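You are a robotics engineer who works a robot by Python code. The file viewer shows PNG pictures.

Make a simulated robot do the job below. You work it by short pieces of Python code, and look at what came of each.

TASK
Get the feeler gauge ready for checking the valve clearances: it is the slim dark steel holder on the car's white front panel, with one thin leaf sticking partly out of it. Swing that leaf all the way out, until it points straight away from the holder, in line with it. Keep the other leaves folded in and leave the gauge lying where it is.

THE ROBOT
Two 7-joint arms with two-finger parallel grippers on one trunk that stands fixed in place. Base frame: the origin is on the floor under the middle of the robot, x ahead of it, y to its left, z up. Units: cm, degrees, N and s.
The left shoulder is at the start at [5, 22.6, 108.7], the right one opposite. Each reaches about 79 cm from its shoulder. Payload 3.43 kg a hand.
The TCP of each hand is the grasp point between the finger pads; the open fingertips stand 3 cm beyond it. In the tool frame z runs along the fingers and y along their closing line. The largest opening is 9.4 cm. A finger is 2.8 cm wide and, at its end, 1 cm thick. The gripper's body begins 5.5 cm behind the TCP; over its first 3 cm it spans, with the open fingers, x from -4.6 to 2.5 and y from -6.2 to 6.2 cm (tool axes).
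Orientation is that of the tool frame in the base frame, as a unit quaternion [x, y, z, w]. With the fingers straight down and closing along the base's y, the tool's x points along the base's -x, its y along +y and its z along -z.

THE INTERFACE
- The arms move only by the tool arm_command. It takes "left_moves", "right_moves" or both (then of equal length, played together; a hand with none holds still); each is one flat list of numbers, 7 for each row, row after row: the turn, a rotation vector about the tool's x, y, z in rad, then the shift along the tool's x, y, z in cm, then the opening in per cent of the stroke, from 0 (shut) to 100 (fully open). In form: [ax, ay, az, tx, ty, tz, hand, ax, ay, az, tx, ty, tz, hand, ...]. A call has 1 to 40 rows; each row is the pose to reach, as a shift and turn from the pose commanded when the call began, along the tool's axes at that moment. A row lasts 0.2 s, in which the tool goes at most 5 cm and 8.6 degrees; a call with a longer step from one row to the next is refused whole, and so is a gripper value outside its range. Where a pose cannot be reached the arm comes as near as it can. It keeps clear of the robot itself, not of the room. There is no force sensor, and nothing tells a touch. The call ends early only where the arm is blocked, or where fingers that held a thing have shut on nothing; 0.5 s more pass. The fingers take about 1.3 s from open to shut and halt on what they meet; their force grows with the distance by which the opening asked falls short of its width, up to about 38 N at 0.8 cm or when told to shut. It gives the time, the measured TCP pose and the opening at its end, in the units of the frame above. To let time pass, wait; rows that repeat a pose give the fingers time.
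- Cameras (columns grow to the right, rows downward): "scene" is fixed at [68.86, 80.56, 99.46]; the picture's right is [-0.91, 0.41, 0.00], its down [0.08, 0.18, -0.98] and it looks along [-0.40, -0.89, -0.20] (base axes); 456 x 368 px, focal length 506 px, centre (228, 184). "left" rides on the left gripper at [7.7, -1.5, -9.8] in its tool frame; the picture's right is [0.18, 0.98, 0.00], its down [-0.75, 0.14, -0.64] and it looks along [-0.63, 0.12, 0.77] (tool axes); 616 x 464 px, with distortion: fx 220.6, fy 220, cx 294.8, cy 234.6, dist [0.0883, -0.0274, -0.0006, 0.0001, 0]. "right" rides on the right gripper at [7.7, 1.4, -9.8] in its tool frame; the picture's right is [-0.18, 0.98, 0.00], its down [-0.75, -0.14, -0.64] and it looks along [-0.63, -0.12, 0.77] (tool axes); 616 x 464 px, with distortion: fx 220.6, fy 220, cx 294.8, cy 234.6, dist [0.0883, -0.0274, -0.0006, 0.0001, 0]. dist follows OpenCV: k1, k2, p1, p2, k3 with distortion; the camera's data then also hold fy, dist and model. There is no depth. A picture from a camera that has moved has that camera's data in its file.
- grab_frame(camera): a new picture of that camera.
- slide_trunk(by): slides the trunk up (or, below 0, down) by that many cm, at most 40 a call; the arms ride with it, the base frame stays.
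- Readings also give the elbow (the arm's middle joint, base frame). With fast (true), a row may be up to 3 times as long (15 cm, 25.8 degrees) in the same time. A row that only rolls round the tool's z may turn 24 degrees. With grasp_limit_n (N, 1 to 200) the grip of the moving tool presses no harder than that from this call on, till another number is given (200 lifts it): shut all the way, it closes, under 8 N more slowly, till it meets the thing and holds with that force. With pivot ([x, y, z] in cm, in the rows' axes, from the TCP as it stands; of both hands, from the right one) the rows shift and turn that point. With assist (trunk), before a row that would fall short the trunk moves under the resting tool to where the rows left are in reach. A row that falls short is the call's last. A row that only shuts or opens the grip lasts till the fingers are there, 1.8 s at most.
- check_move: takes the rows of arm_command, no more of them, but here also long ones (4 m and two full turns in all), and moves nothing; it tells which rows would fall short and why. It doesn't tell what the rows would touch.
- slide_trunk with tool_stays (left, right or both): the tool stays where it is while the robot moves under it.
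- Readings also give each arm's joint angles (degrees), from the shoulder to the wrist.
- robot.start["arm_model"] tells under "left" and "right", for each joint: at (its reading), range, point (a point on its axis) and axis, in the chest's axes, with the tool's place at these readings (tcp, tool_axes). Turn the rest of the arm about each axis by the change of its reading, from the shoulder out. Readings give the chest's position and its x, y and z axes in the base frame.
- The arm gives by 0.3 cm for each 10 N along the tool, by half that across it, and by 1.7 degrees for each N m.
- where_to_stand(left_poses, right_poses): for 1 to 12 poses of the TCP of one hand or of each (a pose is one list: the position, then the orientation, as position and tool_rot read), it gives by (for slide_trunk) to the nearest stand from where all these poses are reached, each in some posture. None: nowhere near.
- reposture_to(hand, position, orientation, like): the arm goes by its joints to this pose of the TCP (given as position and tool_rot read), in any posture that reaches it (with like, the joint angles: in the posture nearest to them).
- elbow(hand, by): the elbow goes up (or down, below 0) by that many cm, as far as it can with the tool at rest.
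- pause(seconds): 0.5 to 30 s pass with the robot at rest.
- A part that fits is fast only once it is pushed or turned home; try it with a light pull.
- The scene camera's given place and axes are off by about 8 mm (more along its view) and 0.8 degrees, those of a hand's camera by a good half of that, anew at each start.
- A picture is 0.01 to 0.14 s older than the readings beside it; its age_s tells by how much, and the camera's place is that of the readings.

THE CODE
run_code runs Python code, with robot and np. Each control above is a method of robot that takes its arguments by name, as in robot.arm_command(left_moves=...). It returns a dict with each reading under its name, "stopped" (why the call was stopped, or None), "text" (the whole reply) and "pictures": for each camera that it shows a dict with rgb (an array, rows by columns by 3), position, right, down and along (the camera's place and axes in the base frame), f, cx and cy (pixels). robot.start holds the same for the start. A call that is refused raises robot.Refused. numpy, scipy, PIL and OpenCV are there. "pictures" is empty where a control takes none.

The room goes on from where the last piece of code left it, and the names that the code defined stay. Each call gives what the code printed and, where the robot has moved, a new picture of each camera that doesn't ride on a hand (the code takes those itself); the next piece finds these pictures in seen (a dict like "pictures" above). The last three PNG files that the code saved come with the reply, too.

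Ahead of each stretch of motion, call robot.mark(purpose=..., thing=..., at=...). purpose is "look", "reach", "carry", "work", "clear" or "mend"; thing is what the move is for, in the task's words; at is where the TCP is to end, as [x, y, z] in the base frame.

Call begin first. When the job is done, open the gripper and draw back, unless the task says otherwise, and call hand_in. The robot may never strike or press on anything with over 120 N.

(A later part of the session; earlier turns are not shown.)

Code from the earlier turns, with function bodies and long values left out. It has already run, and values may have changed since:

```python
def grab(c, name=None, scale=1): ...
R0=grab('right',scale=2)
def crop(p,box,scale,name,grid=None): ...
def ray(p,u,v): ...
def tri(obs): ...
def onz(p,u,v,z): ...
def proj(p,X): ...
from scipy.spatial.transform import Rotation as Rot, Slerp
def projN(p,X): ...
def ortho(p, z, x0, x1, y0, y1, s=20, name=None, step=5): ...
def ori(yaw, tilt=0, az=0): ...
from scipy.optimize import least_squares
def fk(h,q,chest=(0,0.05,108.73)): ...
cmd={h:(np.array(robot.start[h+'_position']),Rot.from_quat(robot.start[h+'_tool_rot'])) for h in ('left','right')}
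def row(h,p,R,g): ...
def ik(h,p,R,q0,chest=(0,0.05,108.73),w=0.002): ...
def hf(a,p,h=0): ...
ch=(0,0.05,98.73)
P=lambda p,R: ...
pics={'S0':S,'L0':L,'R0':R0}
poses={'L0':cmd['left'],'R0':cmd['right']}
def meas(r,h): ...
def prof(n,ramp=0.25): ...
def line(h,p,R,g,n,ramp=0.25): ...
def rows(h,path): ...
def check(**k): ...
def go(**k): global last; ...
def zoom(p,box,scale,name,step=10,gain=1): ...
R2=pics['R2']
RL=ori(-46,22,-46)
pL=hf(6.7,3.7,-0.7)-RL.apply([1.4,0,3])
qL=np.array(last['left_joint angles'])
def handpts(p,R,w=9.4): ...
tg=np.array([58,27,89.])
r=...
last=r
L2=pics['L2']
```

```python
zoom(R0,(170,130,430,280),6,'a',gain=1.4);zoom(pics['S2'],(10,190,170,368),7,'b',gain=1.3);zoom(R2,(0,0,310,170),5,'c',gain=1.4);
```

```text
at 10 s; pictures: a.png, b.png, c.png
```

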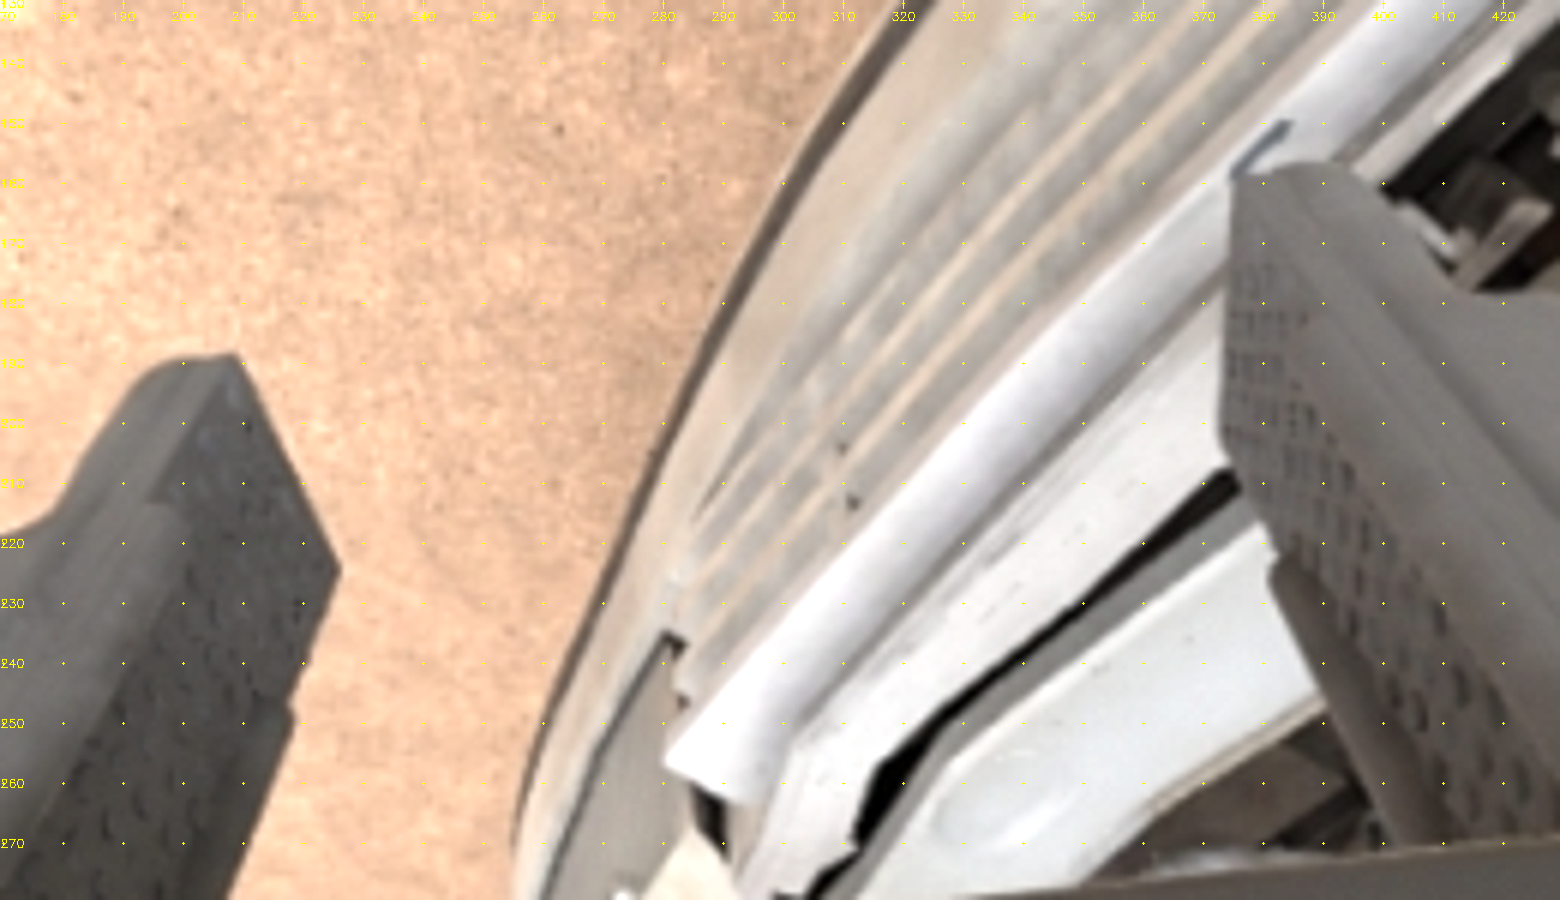

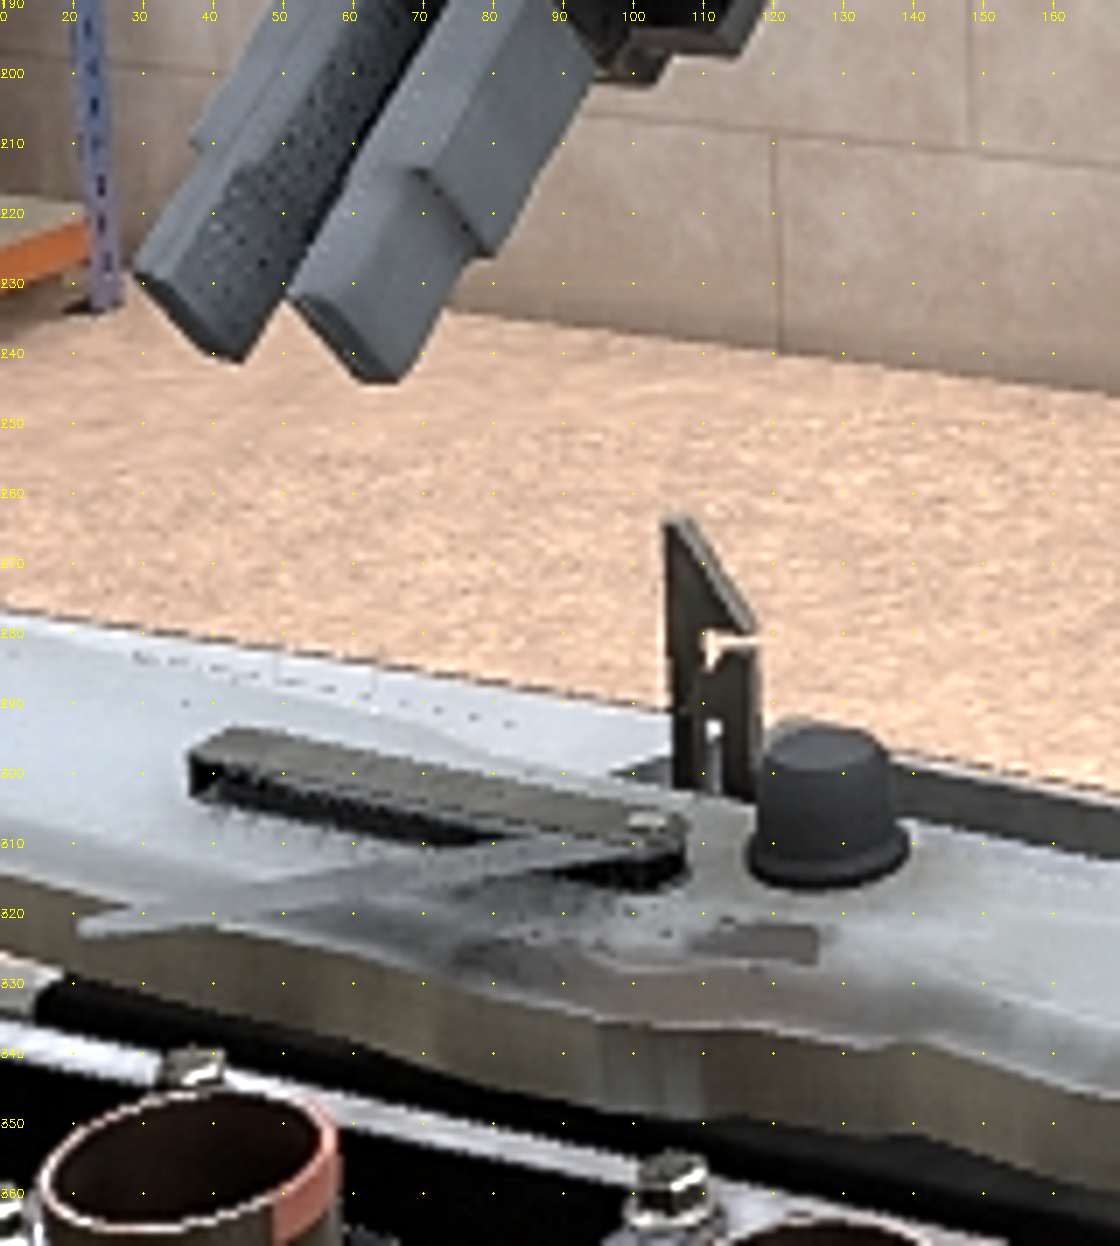

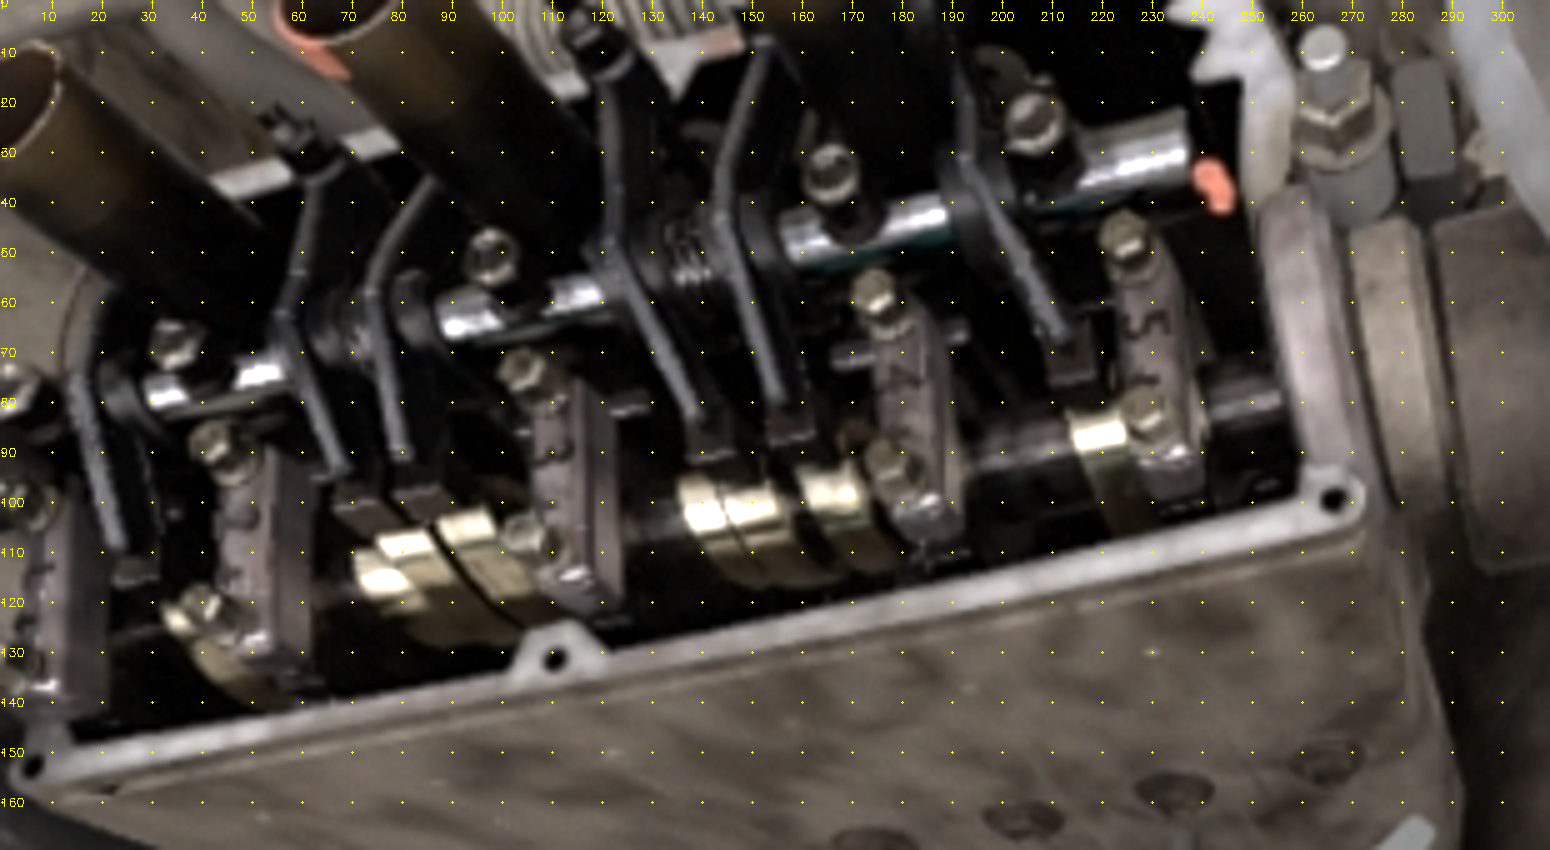

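```python
OBS={
'pivot':{'L0':(220.7,251.2),'L2':(254.1,97.1),'R2':(225.0,232.6,1.0),'S0':(102,306.8)},
'tip':{'L2':(303.8,159.6),'R2':(284.6,164.0),'S0':(21,322.2,1.0)},
'endA':{'L2':(247.7,167.7),'S0':(43.5,293.6,0.8)},
'endB':{'L2':(257.7,169.4),'S0':(36.6,297.2,0.8),'L0':(191,269.3,1.0)},
'knob':{'L2':(229.9,69.3),'R2':(198,253.7),'S0':(126.8,296.3),'L0':(222,244.2,1.0),'R1':(502.5,225.8,1.2),'R0':(455,186,1.2)},
'hook':{'L2':(198.2,135.7),'S0':(106.3,263.3)},
'lugR':{'L2':(351.6,172.5),'R2':(266.1,99.4)},
'lugM':{'R2':(110.6,131.3),'L0':(295.5,269.3)},
'lugL':{'R2':(6.1,152.8),'L0':(345.9,246)},
'pink':{'R2':(242.6,36.8,1),'L2':(398.8,183.3,1)},
'dot1':{'R2':(156.4,274.2),'R1':(544.3,173),'R0':(483.4,142.6)},
'dot2':{'R2':(127,243.5),'R1':(596,169.3),'L0':(266.0,226.9)},
'dot3':{'R2':(309.2,264.3),'L2':(222.9,146.4)},
'scr':{'R2':(50.8,277),'L0':(294,197),'L1':(294.5,230.3,1),'R0':(593.5,63.8,1)},
'grille':{'L0':(224.3,190.7),'R1':(514.5,124.5),'L1':(208,223.5,1.5),'R0':(459.5,105.5,1)},
'spot':{'L0':(20,53,.8),'R0':(136.5,110.5,.8),'R1':(122,116,.8),'L2':(102.5,82,.8)},
'flagA':{'L0':(53,12.5,1),'R0':(154,57,1),'R1':(139,59,1),'L1':(27.5,10.7,1),'L2':(70,13.5,1)},
}
# tool-fixed: (picture, pose key, (sx, y), pixel)
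poses['R_at_L2']=poses['R3']
TOBS=[('R0','R0',(1,-4.7),(208.8,188.2)),('R0','R0',(-1,-4.7),(226.6,224.7)),('R0','R0',(1,4.7),(374.8,159)),('R0','R0',(-1,4.7),(372.3,202.5)),
('R2','R2',(1,-1.18),(266.5,179)),('R2','R2',(1,1.18),(310.3,170.5)),
('L0','L0',(1,-4.7),(213.3,162.3)),('L0','L0',(-1,-4.7),(215.7,205.5)),('L0','L0',(1,4.7),(378.3,190.8)),('L0','L0',(-1,4.7),(361.3,227)),
('S0','R2',(1,1.18),(31.8,228.5)),('S0','R2',(-1,1.18),(44,241.6)),('S0','R2',(1,-1.18),(50,231.7)),('S0','R2',(-1,-1.18),(61.7,244.3)),
('L2','R3',(1,1.18),(248.3,223.5))]
SCR=[('L0',0,-1,(118.3,303.7)),('L0',1,-1,(215.3,310.3)),('L0',1,1,(411.5,330.3)),('L0',0,1,(485.7,339.2)),
('R0',0,-1,(98.7,338.7)),('R0',1,-1,(174.7,329.7)),('R0',1,1,(373.5,308.7)),('R0',0,1,(472.3,301.3))]
def corr(p,c):
    M=np.array([p['right'],p['down'],p['along']]).T;M2=M@Rot.from_rotvec(np.radians(c[3:6])).as_matrix()
    q=dict(p);q['position']=p['position']+M@c[:3];q['right'],q['down'],q['along']=M2.T;return q
def BA(verbose=True):
    global CAL,PT,CP
    names=list(OBS);pk=sorted({k for o in OBS.values() for k in o if k[0]!='S'})
    X0=np.array([tri([(pics[k],v[0],v[1]) for k,v in OBS[n].items()])[0] for n in names])
    e0=np.array([1.4,3,0,2.5,-6.3,4,2]);es=np.array([.05,.05,.03,.1,1,1,1])
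    x0=np.r_[np.zeros(18),e0,np.zeros(6*len(pk)),X0.ravel()]
    def un(x):
        C={c:x[6*i:6*i+6] for i,c in enumerate('SLR')};D=x[25:25+6*len(pk)].reshape(-1,6)
        cp={k:corr(pics[k],C[k[0]]+D[i]) for i,k in enumerate(pk)};cp['S0']=corr(pics['S0'],C['S'])
        return C,x[18:25],D,cp,x[25+6*len(pk):].reshape(-1,3)
    def f(x,pr=False):
        C,e,D,cp,X=un(x);res=[]
        for n,Xi in zip(names,X):
            for k,v in OBS[n].items():
                d=proj(cp[k],Xi)-v[:2];res+=list(d/(v[2] if len(v)>2 else .5))
                if pr and abs(d).max()>.7: print(n,k,d)
            if n in('spot','flagA'): res.append(Xi[2]/0.3)
        for k,pk_,(sx,y),uv in TOBS:
            p,R=poses[pk_];d=proj(cp[k],p+R.apply([sx*e[0],y+np.sign(y)*e[2],e[1]]))-uv;res+=list(d/.8)
            if pr and abs(d).max()>.7: print('T',k,sx,y,d)
        for k,i,s,uv in SCR:
            p,R=poses[k];d=proj(corr(pics[k],C[k[0]]),p+R.apply([e[3],s*e[5+i],e[4]]))-uv;res+=list(d/.8)
            if pr and abs(d).max()>.7: print('scr',k,i,s,d)
        res+=list(C['S']/[.8,.8,1.5,.8,.8,.8])+list(C['L']/[.45,.45,.7,.45,.45,.45])+list(C['R']/[.45,.45,.7,.45,.45,.45])
        res+=list((e-e0)/es)+list((D/[.04,.04,.04,.1,.1,.1]).ravel())
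        return np.array(res)
    s=least_squares(f,x0,loss='soft_l1',f_scale=2)
    f(s.x,verbose);CAL,e,D,CP,X=un(s.x);PT=dict(zip(names,X))
    sd=np.sqrt(np.diag(np.linalg.inv(s.jac.T@s.jac)))
    print('cost',s.cost,len(s.fun)-len(s.x),CAL,e)
    for n,Xi,d in zip(names,X,sd[25+6*len(pk):].reshape(-1,3)): print(n,Xi,d)
BA()
```

```text
knob R1 [0.74 0.7 ]
grille L1 [-0.11 -1.9 ]
grille R0 [-0.76 -0.39]
T R2 1 -1.18 [-0.97 -0.75]
T R2 1 1.18 [-1.07  0.23]
T L0 -1 4.7 [-0.81  0.03]
T S0 1 1.18 [1.49 0.75]
T S0 -1 -1.18 [-0.99 -0.11]
cost 27.92608264986064 103 {'S': array([ 0.8 ,  0.01,  1.74,  0.34,  0.33, -0.34]), 'L': array([-0.02,  0.27,  1.21,  0.54,  0.14,  0.17]), 'R': array([ 0.28,  0.17,  1.16, -0.15,  0.12, -0.03])} [ 1.38  2.96  0.09  2.53 -6.48  3.91  2.15]
pivot [57.6  21.1  72.64] [0.06 0.06 0.09]
tip [66.76 20.76 72.28] [0.06 0.06 0.1 ]
endA [63.71 13.6  72.42] [0.09 0.17 0.15]
endB [64.63 14.58 72.47] [0.09 0.14 0.14]
knob [54.61 21.5  73.6 ] [0.06 0.05 0.07]
hook [55.99 15.77 76.19] [0.06 0.14 0.12]
lugR [70.52 25.55 73.98] [0.08 0.07 0.11]
lugM [58.82 37.29 73.98] [0.08 0.13 0.13]
lugL [50.18 45.89 74.  ] [0.09 0.12 0.13]
pink [73.4  30.02 75.73] [0.14 0.12 0.15]
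dot1 [49.72 24.89 71.41] [0.07 0.07 0.11]
dot2 [50.18 29.7  71.56] [0.07 0.08 0.11]
dot3 [60.06 12.71 71.46] [0.06 0.06 0.12]
scr [42.51 34.05 71.58] [0.08 0.08 0.11]
grille [44.66 21.31 69.65] [0.08 0.08 0.13]
spot [ 44.04 -65.51  -0.05] [0.23 0.34 0.29]
flagA [ 30.19 -48.93   0.07] [0.22 0.29 0.29]
at 10 s; pictures: none, as the robot has not moved
```

```python
PV=np.array([57.6,21.1,72.47]);HA=-46.9
from scipy.spatial import cKDTree
def boxpts(x,y,z,s=0.4):
    g=[np.linspace(a,b,max(2,int(abs(b-a)/s)+1)) for a,b in (x,y,z)]
    G=np.stack(np.meshgrid(*g,indexing='ij'),-1);m=np.ones(G.shape[:3],bool);m[1:-1,1:-1,1:-1]=False
    return G[m]
def model(h,w):
    B=[boxpts((-2.5,2.5),(-5.5,5.5),(-11.5,-5.5)),boxpts((-4.8,-2.5),(-2,2),(-10.5,-6))]
    for s in(-1,1):
        B+=[boxpts((-1.4,1.4),(s*w/2,s*(w/2+1)),(0,3),.2),boxpts((-1.6,1.6),(s*w/2,s*(w/2+1.5)),(-5.5,0),.3)]
    B+=[np.array([[3.7*np.cos(a),3.7*np.sin(a),z] for a in np.arange(0,6.28,.15) for z in np.arange(-23,-11.5,.5)])]
    cy=-1.5 if h=='left' else 1.4
    B+=[boxpts((6,10.5),(cy-2,cy+2),(-13,-8.5))]
    return np.vstack(B)
def clear(l,r):
    A=l[0]+l[1].apply(model('left',l[2]*.094));B=r[0]+r[1].apply(model('right',r[2]*.094))
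    d,i=cKDTree(B).query(A);j=d.argmin();return round(d[j],2),A[j]
RR=ori(HA-90,50,HA+90)
def rpose(h,p=0,a=7.0): return (hf(a,p,h)-RR.apply([-1.38,0,2.97]),RR,25)
def lpose(a,p,h,tilt):
    # a: the fingers' +x (lowest) edge, p: their middle
    R=ori(HA,tilt,HA);return (hf(a,p,h)-R.apply([1.38,0,2.97]),R,0)
def lsweep(phi,r=7.0,h=-0.6,gap=0):
    f=np.radians(phi);c=r*np.array([np.cos(f),np.sin(f)])+(0.65+gap)*np.array([np.sin(f),-np.cos(f)])
    # support point of the rounded fingertip (corner radius 0.5) toward the leaf
    n=np.array([-np.sin(f),np.cos(f)]);u=np.array([np.cos(f),np.sin(f)])
    sup=0.5*n[0]+0.5*abs(n[1])+0.5
    ref=c-n*sup-u*0.6*np.sin(2*f)*(phi<90)
    tilt=np.interp(phi,[45,90,150,200],[22,18,0,0])
    return lpose(ref[0],ref[1],h,tilt)
for ph in (45,60,75,90,120,150,180):
    l=lsweep(ph,r=np.interp(ph,[45,70],[7.7,7.0]),gap=0.5*(ph==45))
    print(ph,l[0],clear(l,rpose(0)),np.linalg.norm(l[0]-l[1].apply([0,0,19])-[5,22.6,98.7]).round(1))
l0=lpose(6.5,4.0,-0.6,22);print(l0[0],clear(l0,rpose(0)))
lh=lpose(5.5,4.6,3.0,22)
n=10
pl=line('left',*lh,n);pr=line('right',*rpose(0.9),n)
print([clear(a,b)[0] for a,b in zip(pl,pr)])
sw=[l0]+[lsweep(ph,r=np.interp(ph,[45,70],[7.7,7.0])) for ph in np.linspace(45,180,16)]
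print(check(left=pl+sw,right=pr+[rpose(0)]*len(sw)))
```

```text
45 [64.76 19.09 75.14] (np.float64(0.55), array([62.65, 19.15, 74.54])) 55.2
60 [64.57 21.51 75.14] (np.float64(2.17), array([63.47, 20.49, 75.14])) 55.4
75 [64.1  23.32 75.13] (np.float64(3.18), array([64.04, 21.19, 75.66])) 55.4
90 [63.42 25.12 75.12] (np.float64(4.45), array([63.37, 22.98, 75.62])) 55.1
120 [61.17 26.86 75.02] (np.float64(5.31), array([58.26, 21.93, 80.84])) 54.7
150 [58.25 27.21 74.84] (np.float64(4.36), array([55.95, 21.63, 80.74])) 53.7
180 [54.96 26.33 74.84] (np.float64(4.32), array([56.78, 21.46, 80.84])) 50.3
[65.08 18.97 75.14] (np.float64(0.7), array([62.97, 19.02, 74.54]))
[np.float64(5.4), np.float64(5.36), np.float64(4.82), np.float64(3.9), np.float64(3.5), np.float64(3.09), np.float64(2.47), np.float64(1.93), np.float64(1.81), np.float64(1.79)]
every row is in reach
at 10 s; pictures: scene
```

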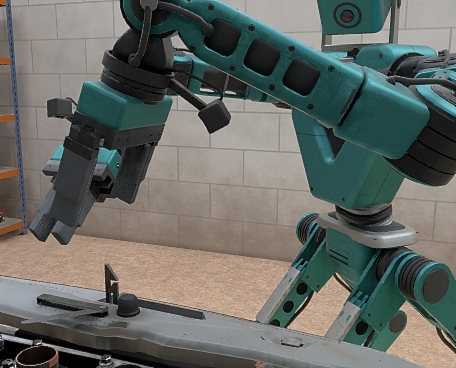

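```python
lh=lpose(6.0,4.8,3.0,22);n=11
pl=line('left',*lh,n,0.35);pr=line('right',*rpose(1.1,-0.2),n,0.35)
t=check(left=pl,right=pr);print(t)
if 'every row' in t:
    robot.mark(purpose='reach',thing='feeler gauge holder and leaf',at=[float(v) for v in rpose(0)[0]])
    r=go(left=pl,right=pr)
    pics['R4']=grab('right','a',2);poses['R4']=meas(r,'right')
    pics['L4']=grab('left','b',2);poses['L4']=meas(r,'left')
    pics['S4']=robot.grab_frame(camera='scene')['pictures']['scene']
    zoom(pics['S4'],(10,230,170,345),8,'c',gain=1.3)
```

```text
every row is in reach
clock: 12.5
left_position: [65.25, 19.89, 78.7]
left_tool_rot: [0.389, 0.901, -0.075, 0.175]
left_gripper_width: 0.0
left_joint angles: [73.5, 24.0, -55.6, 51.6, 70.4, -81.2, -26.4]
left_elbow: [32.59, 33.04, 91.99]
right_position: [61.4, 14.78, 76.44]
right_tool_rot: [0.843, 0.334, 0.392, -0.153]
right_gripper_width: 2.37
right_joint angles: [90.1, -4.7, -113.3, 57.7, -109.0, 25.5, 40.5]
right_elbow: [35.04, -18.11, 97.97]
left joints allow a turn about the tool's z of: [140.0, -200.0]
right joints allow a turn about the tool's z of: [180.0, -220.0]
trunk travel left (down, up): [-1.5, 25.2]
chest position: [-0.08, 0.02, 98.65]
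chest axes: [[1.0, 0.0, -0.0001], [0.0, 1.0, 0.0], [0.0001, 0.0, 1.0]]
left meas-cmd [-0.07  0.01 -0.04] [ 0.07 -0.01  0.21]
right meas-cmd [ 0.18 -0.12 -0.1 ] [-0.31  0.    0.02]
at 13 s; pictures: scene, a.png, b.png, c.png
```

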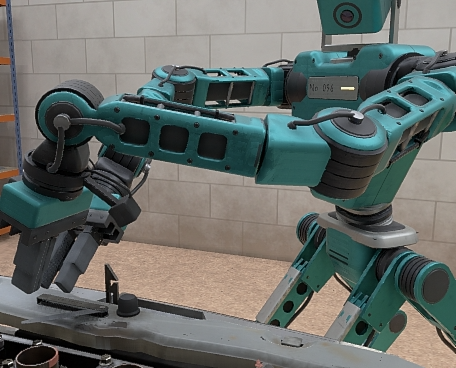

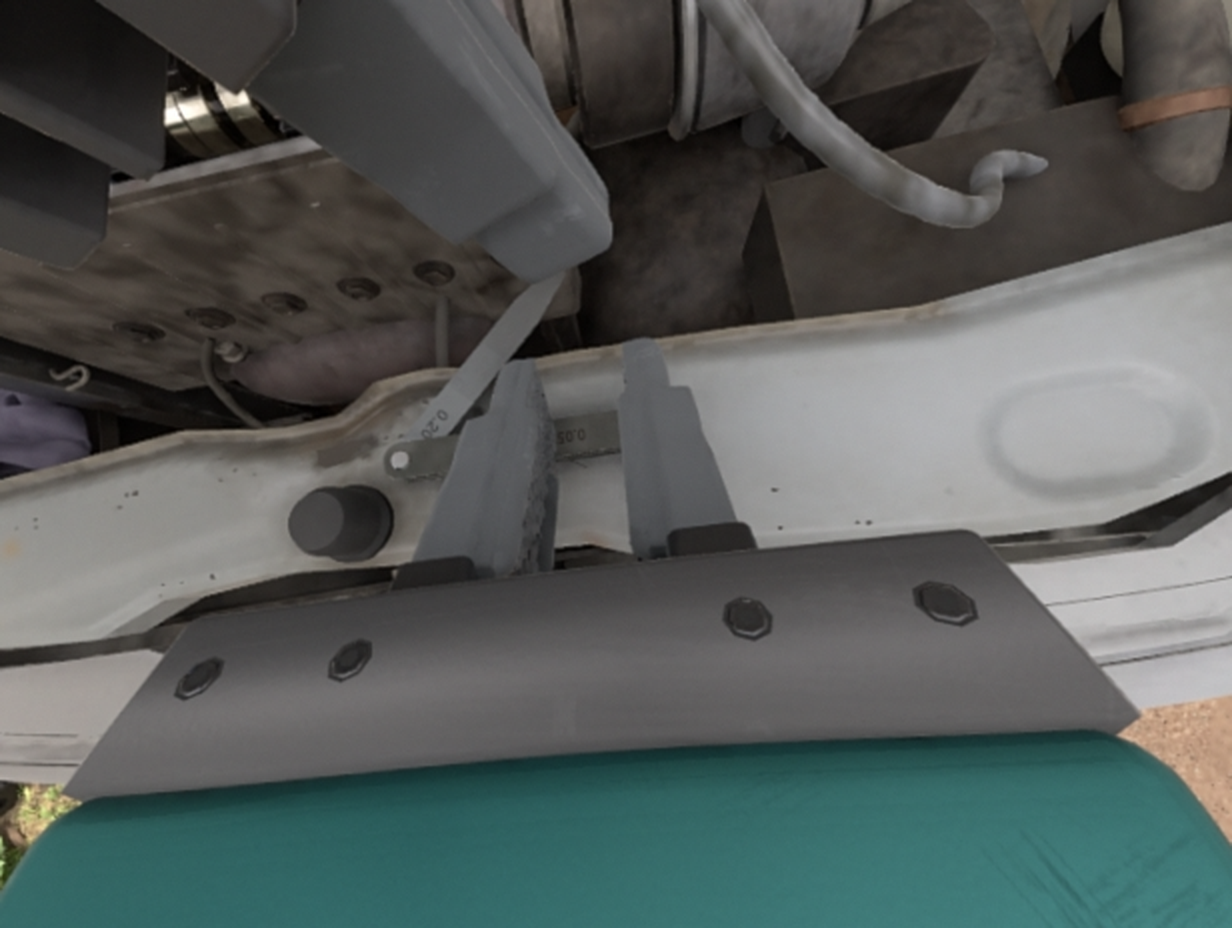

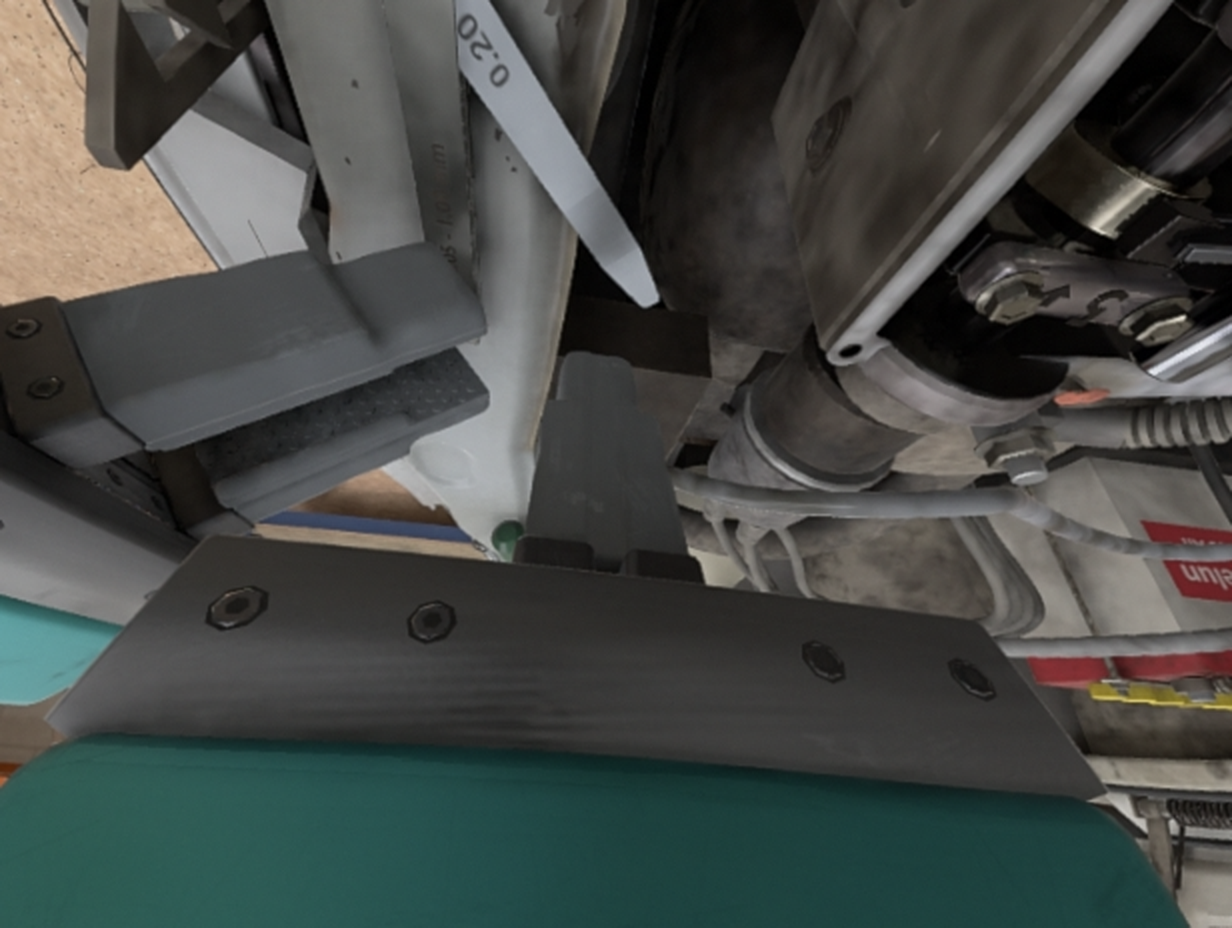

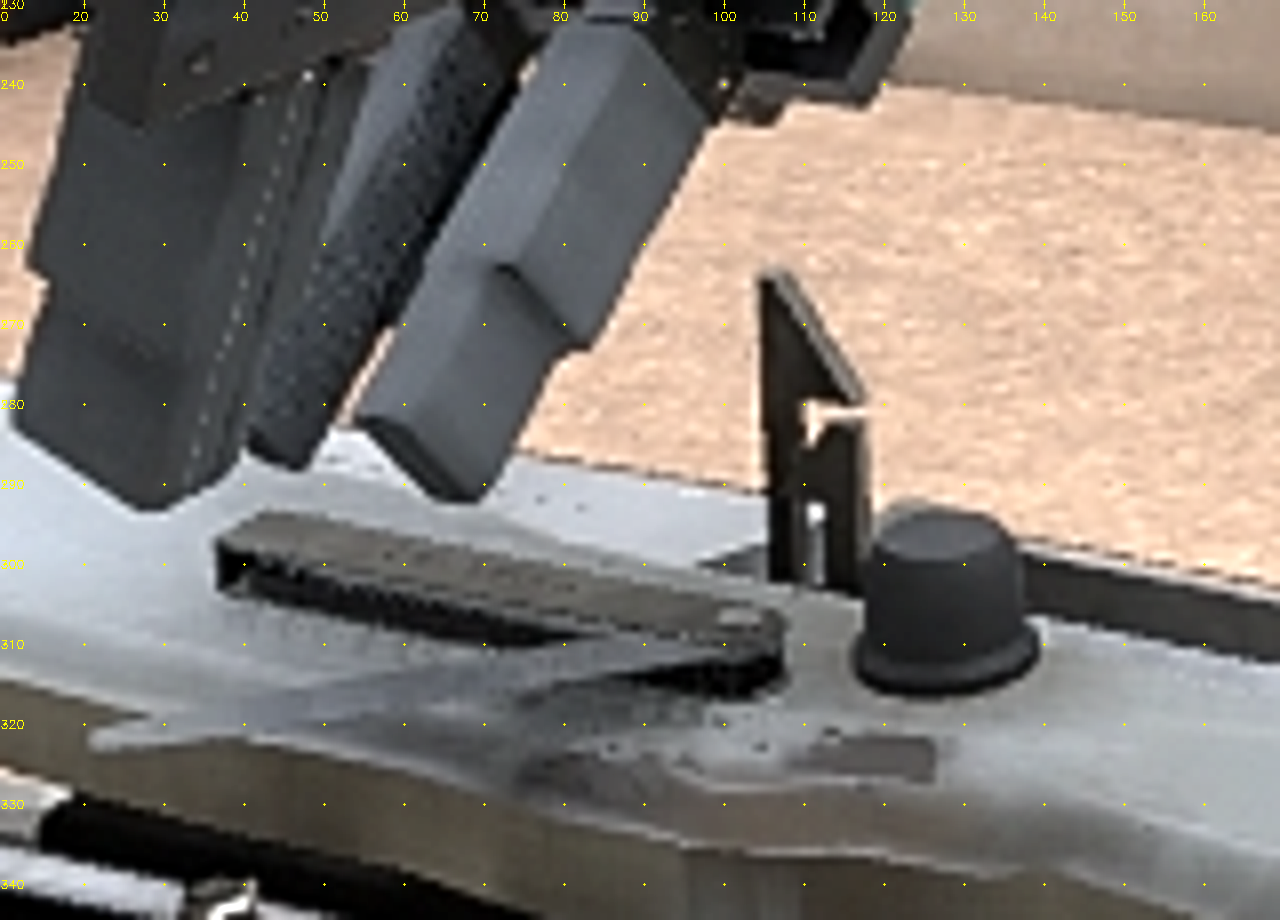

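```python
R4,L4=pics['R4'],pics['L4']
zoom(R4,(50,130,330,305),6,'a',gain=1.5);zoom(L4,(150,10,345,225),6,'b',gain=1.6)
cR=corr(R4,CAL['R']);cL=corr(L4,CAL['L'])
for n in ('pivot','tip','knob','dot1','dot2','dot3','lugR','hook','pink'): print(n,proj(cR,PT[n]),proj(cL,PT[n]))
for uv in [(236.4,112.8),(231,126.3),(235,163.9),(236.9,156.9),(266.8,122.6),(268.1,87.3),(226,95)]:
    X=onz(CP['L2'],*uv,71.5);print(uv,X,proj(cR,X),proj(cL,X))
```

```text
pivot [196.55 229.15] [203.59 -27.14]
tip [276.65 133.44] [324.82 150.62]
knob [155.21 259.56] [ 118.15 -129.05]
dot1 [103.93 287.81] [186112.15 560727.95]
dot2 [ 65.11 246.5 ] [  -524283.72 -10990020.13]
dot3 [313.28 270.34] [168.68 126.44]
lugR [248.71  41.25] [423.91 174.13]
hook [212.83 300.56] [52.89 79.75]
pink [213.35 -48.95] [538.15 195.8 ]
(236.4, 112.8) [58.06 17.67 71.5 ] [243.   252.76] [176.64  40.83]
(231, 126.3) [58.78 15.88 71.5 ] [267.56 258.84] [173.08  78.78]
(235, 163.9) [62.83 11.79 71.5 ] [346.84 245.92] [199.13 160.81]
(236.9, 156.9) [62.15 12.98 71.5 ] [327.   244.12] [199.77 147.57]
(266.8, 122.6) [60.71 19.73 71.5 ] [243.28 209.1 ] [248.21  66.85]
(268.1, 87.3) [58.09 22.31 71.5 ] [197.45 218.03] [242.57 -50.54]
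(226, 95) [56.25 18.2  71.5 ] [222.65 268.54] [140.19 -14.75]
at 13 s; pictures: a.png, b.png
```

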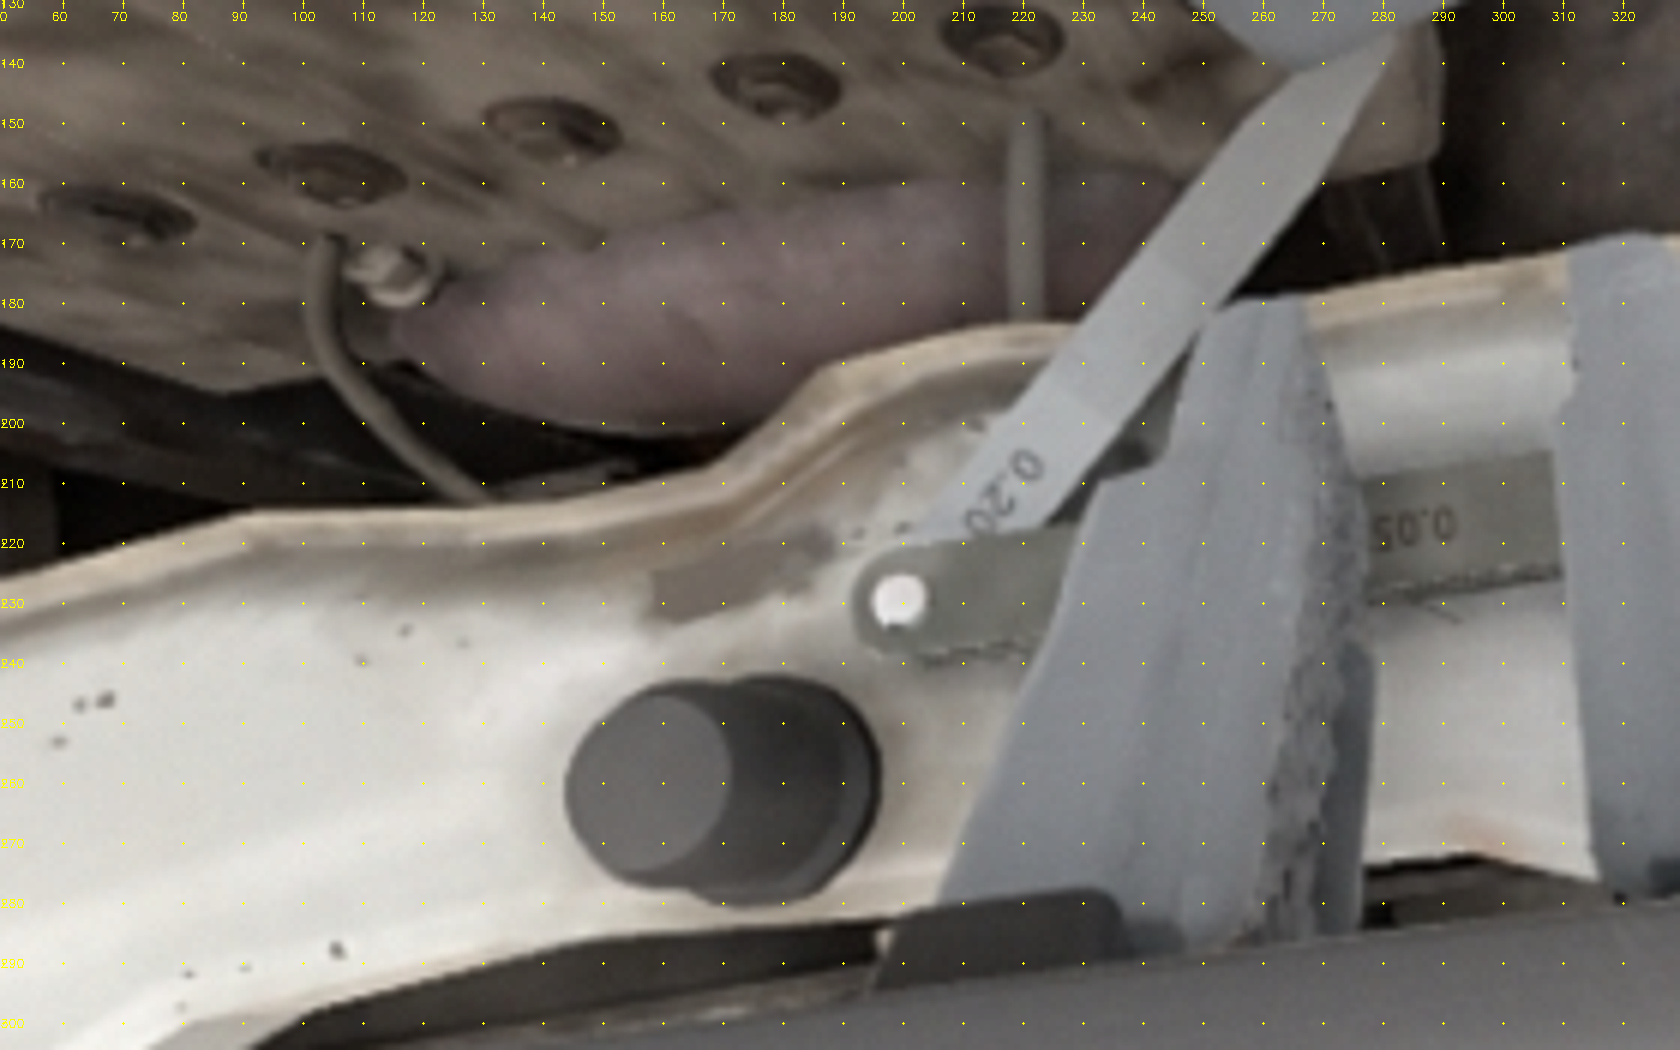

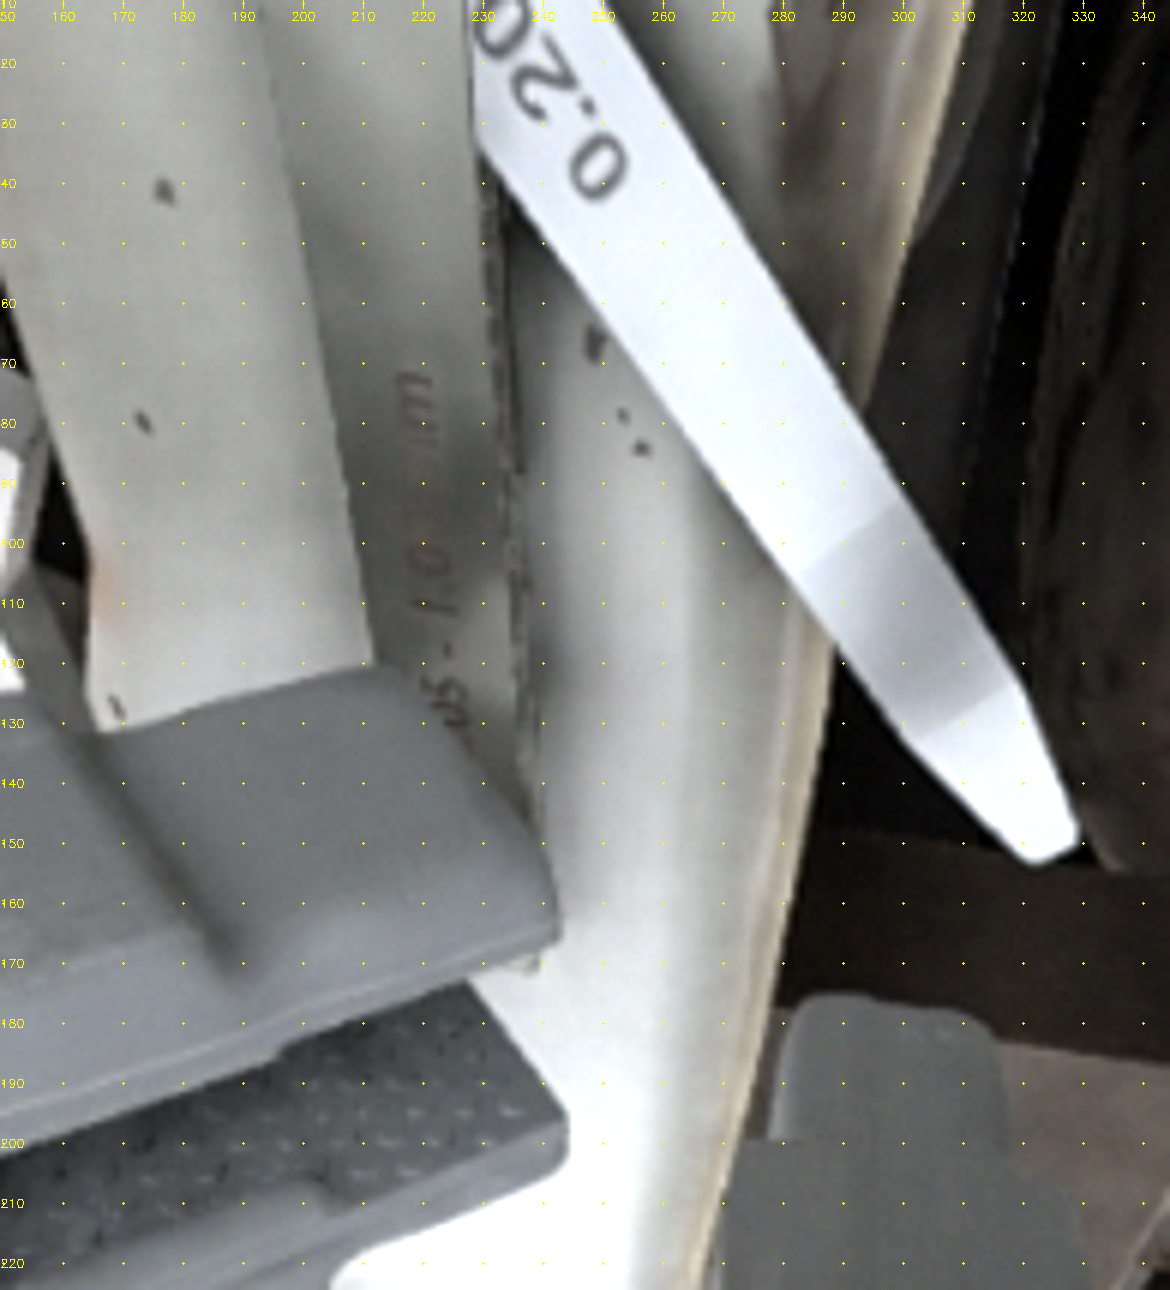

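```python
OBS['pivot']['R4']=(199.4,229.4);OBS['knob']['R4']=(157.6,260.2);OBS['dot1']['R4']=(105.7,287.8);OBS['dot2']['R4']=(67.2,246.1)
OBS['tip']['L4']=(325.7,152.1);OBS['dot3']['L4']=(168.7,127.2);OBS['lugR']['L4']=(425,175);OBS['hook']['L4']=(55,83,2);OBS['endB']['L4']=(238.3,172.3,1)
OBS['d4']={'L2':(236.4,112.8),'L4':(176.8,41.3)}
OBS['d5']={'L2':(231,126.3),'L4':(173.3,79.9)}
OBS['d6']={'L2':(266.8,122.6),'L4':(248.6,67.3)}
OBS['zero']={'L2':(268.5,114.3),'L4':(249,37.3),'R4':(220.8,207.2)}
OBS['d7']={'R2':(159,238.8),'R4':(109.9,239.7)}
TOBS+=[('L4','R4',(1,1.18),(244.6,195.5)),('L4','R4',(1,-1.18),(243,166.3)),('S0','R4',(-1,1.18),(47.3,288.7)),('S0','R4',(1,-1.18),(53.7,282)),('S0','R4',(-1,-1.18),(64.5,292.3)),('L4','L4',(1,0),(297.5,176.3))]
BA()
d=(PT['endA']+PT['endB'])/2-PT['pivot'];print(np.degrees(np.arctan2(d[1],d[0])),np.linalg.norm(d[:2]))
d=PT['tip']-PT['pivot'];print(np.degrees(np.arctan2(d[1],d[0])),np.linalg.norm(d[:2]))
def tohf(X):
    c,s=np.cos(np.radians(HA)),np.sin(np.radians(HA));d=np.array(X)-PV
    return np.array([d[0]*c+d[1]*s,-d[0]*s+d[1]*c,d[2]])
print('holder edges',[tohf(onz(CP['R4'],*uv,72.47)) for uv in [(210,219.3),(226,217),(280,208.8),(307,204.8),(206,239.2),(280,228),(307,224)]])
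print('L edges',[tohf(onz(CP['L4'],*uv,72.47)) for uv in [(196,30),(205,80),(211,117),(228,25),(231.5,80),(234.5,120)]])
p,R=poses['R4'];print([tohf(p+R.apply([-1.38,y,2.97])) for y in(-1.6,1.6)])
print('knob',tohf(PT['knob']),[tohf(onz(CP['R4'],*uv,71.8)) for uv in [(179,242),(196,259),(174,280.5)]])
```

```text
pivot R2 [1.44 0.42]
endB L4 [ 0.48 -0.78]
knob R1 [0.39 0.78]
knob R0 [-0.89  0.08]
hook L4 [-0.07 -0.96]
grille L1 [-0.15 -1.96]
grille R0 [-0.79 -0.33]
T R2 1 -1.18 [-1.49 -0.49]
T R2 1 1.18 [-1.29  0.48]
T S0 1 1.18 [1.55 1.02]
T S0 -1 -1.18 [-0.73  0.  ]
T L4 1 1.18 [-0.33  0.77]
T L4 1 -1.18 [-0.09  0.83]
T S0 1 -1.18 [-0.85 -0.78]
T S0 -1 -1.18 [-0.72 -0.28]
T L4 1 0 [ 1.38 -0.59]
cost 38.578496144198475 140 {'S': array([ 0.82, -0.  ,  1.88,  0.23,  0.26, -0.1 ]), 'L': array([-0.01,  0.24,  1.23,  0.48,  0.11,  0.15]), 'R': array([ 0.27,  0.14,  1.18, -0.16,  0.11, -0.04])} [ 1.37  3.    0.1   2.57 -6.46  3.88  2.13]
pivot [57.67 21.05 72.57] [0.05 0.04 0.06]
tip [66.83 20.76 72.32] [0.05 0.04 0.07]
endA [63.78 13.56 72.4 ] [0.09 0.16 0.14]
endB [64.7  14.51 72.47] [0.08 0.13 0.13]
knob [54.65 21.47 73.57] [0.05 0.04 0.06]
hook [56.06 15.67 76.12] [0.05 0.11 0.1 ]
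lugR [70.56 25.56 73.98] [0.08 0.05 0.08]
lugM [58.85 37.28 73.96] [0.08 0.12 0.12]
lugL [50.21 45.89 73.97] [0.09 0.12 0.12]
pink [73.43 30.01 75.73] [0.14 0.11 0.14]
dot1 [49.75 24.89 71.37] [0.06 0.06 0.09]
dot2 [50.23 29.72 71.51] [0.06 0.07 0.09]
dot3 [60.1  12.7  71.49] [0.04 0.06 0.08]
scr [42.54 34.05 71.54] [0.07 0.08 0.1 ]
grille [44.68 21.3  69.63] [0.08 0.07 0.12]
spot [ 44.12 -65.58  -0.04] [0.22 0.33 0.29]
flagA [ 30.27 -48.98   0.07] [0.21 0.28 0.29]
d4 [58.09 17.69 71.55] [0.05 0.12 0.19]
d5 [58.83 15.85 71.5 ] [0.05 0.17 0.22]
d6 [60.73 19.76 71.58] [0.08 0.14 0.28]
zero [59.83 20.94 72.26] [0.04 0.04 0.06]
d7 [52.67 27.17 71.47] [0.15 0.28 0.32]
-46.87397569973986 9.60806178818113
-1.8042820570163152 9.160080788346667
holder edges [array([0.88, 0.67, 0.  ]), array([2.08, 0.66, 0.  ]), array([6.06, 0.65, 0.  ]), array([7.99, 0.63, 0.  ]), array([ 0.49, -0.75,  0.  ]), array([ 5.91, -0.73,  0.  ]), array([ 7.81, -0.73,  0.  ])]
L edges [array([ 1.79, -0.66,  0.  ]), array([ 3.71, -0.65,  0.  ]), array([ 5.66, -0.68,  0.  ]), array([1.34, 0.7 , 0.  ]), array([3.4 , 0.66, 0.  ]), array([5.52, 0.65, 0.  ])]
[array([ 5.62, -0.17,  0.99]), array([ 8.82, -0.17,  1.  ])]
knob [-2.28 -1.9   1.1 ] [array([-1.97, -0.52, -0.67]), array([-0.71, -1.98, -0.67]), array([-2.43, -3.32, -0.67])]
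at 13 s; pictures: none, as the robot has not moved
```

```python
PV=np.array([57.67,21.05,72.46])
tgt=rpose(-0.13,0.03,6.85)
pr=line('right',*tgt,5,0.5)
robot.mark(purpose='work',thing='feeler gauge holder (hold it down)',at=[float(v) for v in tgt[0]])
r=go(right=pr)
pics['R5']=grab('right','r5',2);poses['R5']=meas(r,'right')
pics['L5']=grab('left','l5',2);poses['L5']=meas(r,'left')
pics['S5']=robot.grab_frame(camera='scene')['pictures']['scene']
p,R=poses['R5'];print([tohf(p+R.apply([-1.38,y,2.97])) for y in(-1.6,1.6)])
zoom(pics['R5'],(50,100,380,305),4,'a',gain=1.5);zoom(pics['L5'],(120,10,345,225),4,'b',gain=1.6);zoom(pics['S5'],(10,230,170,345),8,'c',gain=1.3);
```

```text
clock: 13.8
left_position: [65.38, 19.8, 78.75]
left_tool_rot: [0.389, 0.901, -0.074, 0.175]
left_gripper_width: 0.0
left_joint angles: [73.5, 24.0, -55.6, 51.7, 70.4, -81.2, -26.3]
left_elbow: [32.59, 33.04, 91.99]
right_position: [61.57, 15.08, 75.48]
right_tool_rot: [0.842, 0.334, 0.395, -0.154]
right_gripper_width: 2.37
right_joint angles: [88.5, -5.6, -113.5, 55.7, -109.6, 24.4, 40.1]
right_elbow: [34.86, -17.85, 97.08]
right joints allow a turn about the tool's z of: [180.0, -220.0]
trunk travel left (down, up): [-1.5, 25.2]
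chest position: [-0.12, 0.01, 98.67]
chest axes: [[1.0, 0.0, 0.0006], [0.0, 1.0, 0.0002], [-0.0006, -0.0002, 1.0]]
right meas-cmd [ 0.21 -0.04  0.18] [-0.08 -0.3   0.05]
[array([5.44, 0.16, 0.05]), array([8.64, 0.17, 0.06])]
at 14 s; pictures: scene, a.png, b.png, c.png
```

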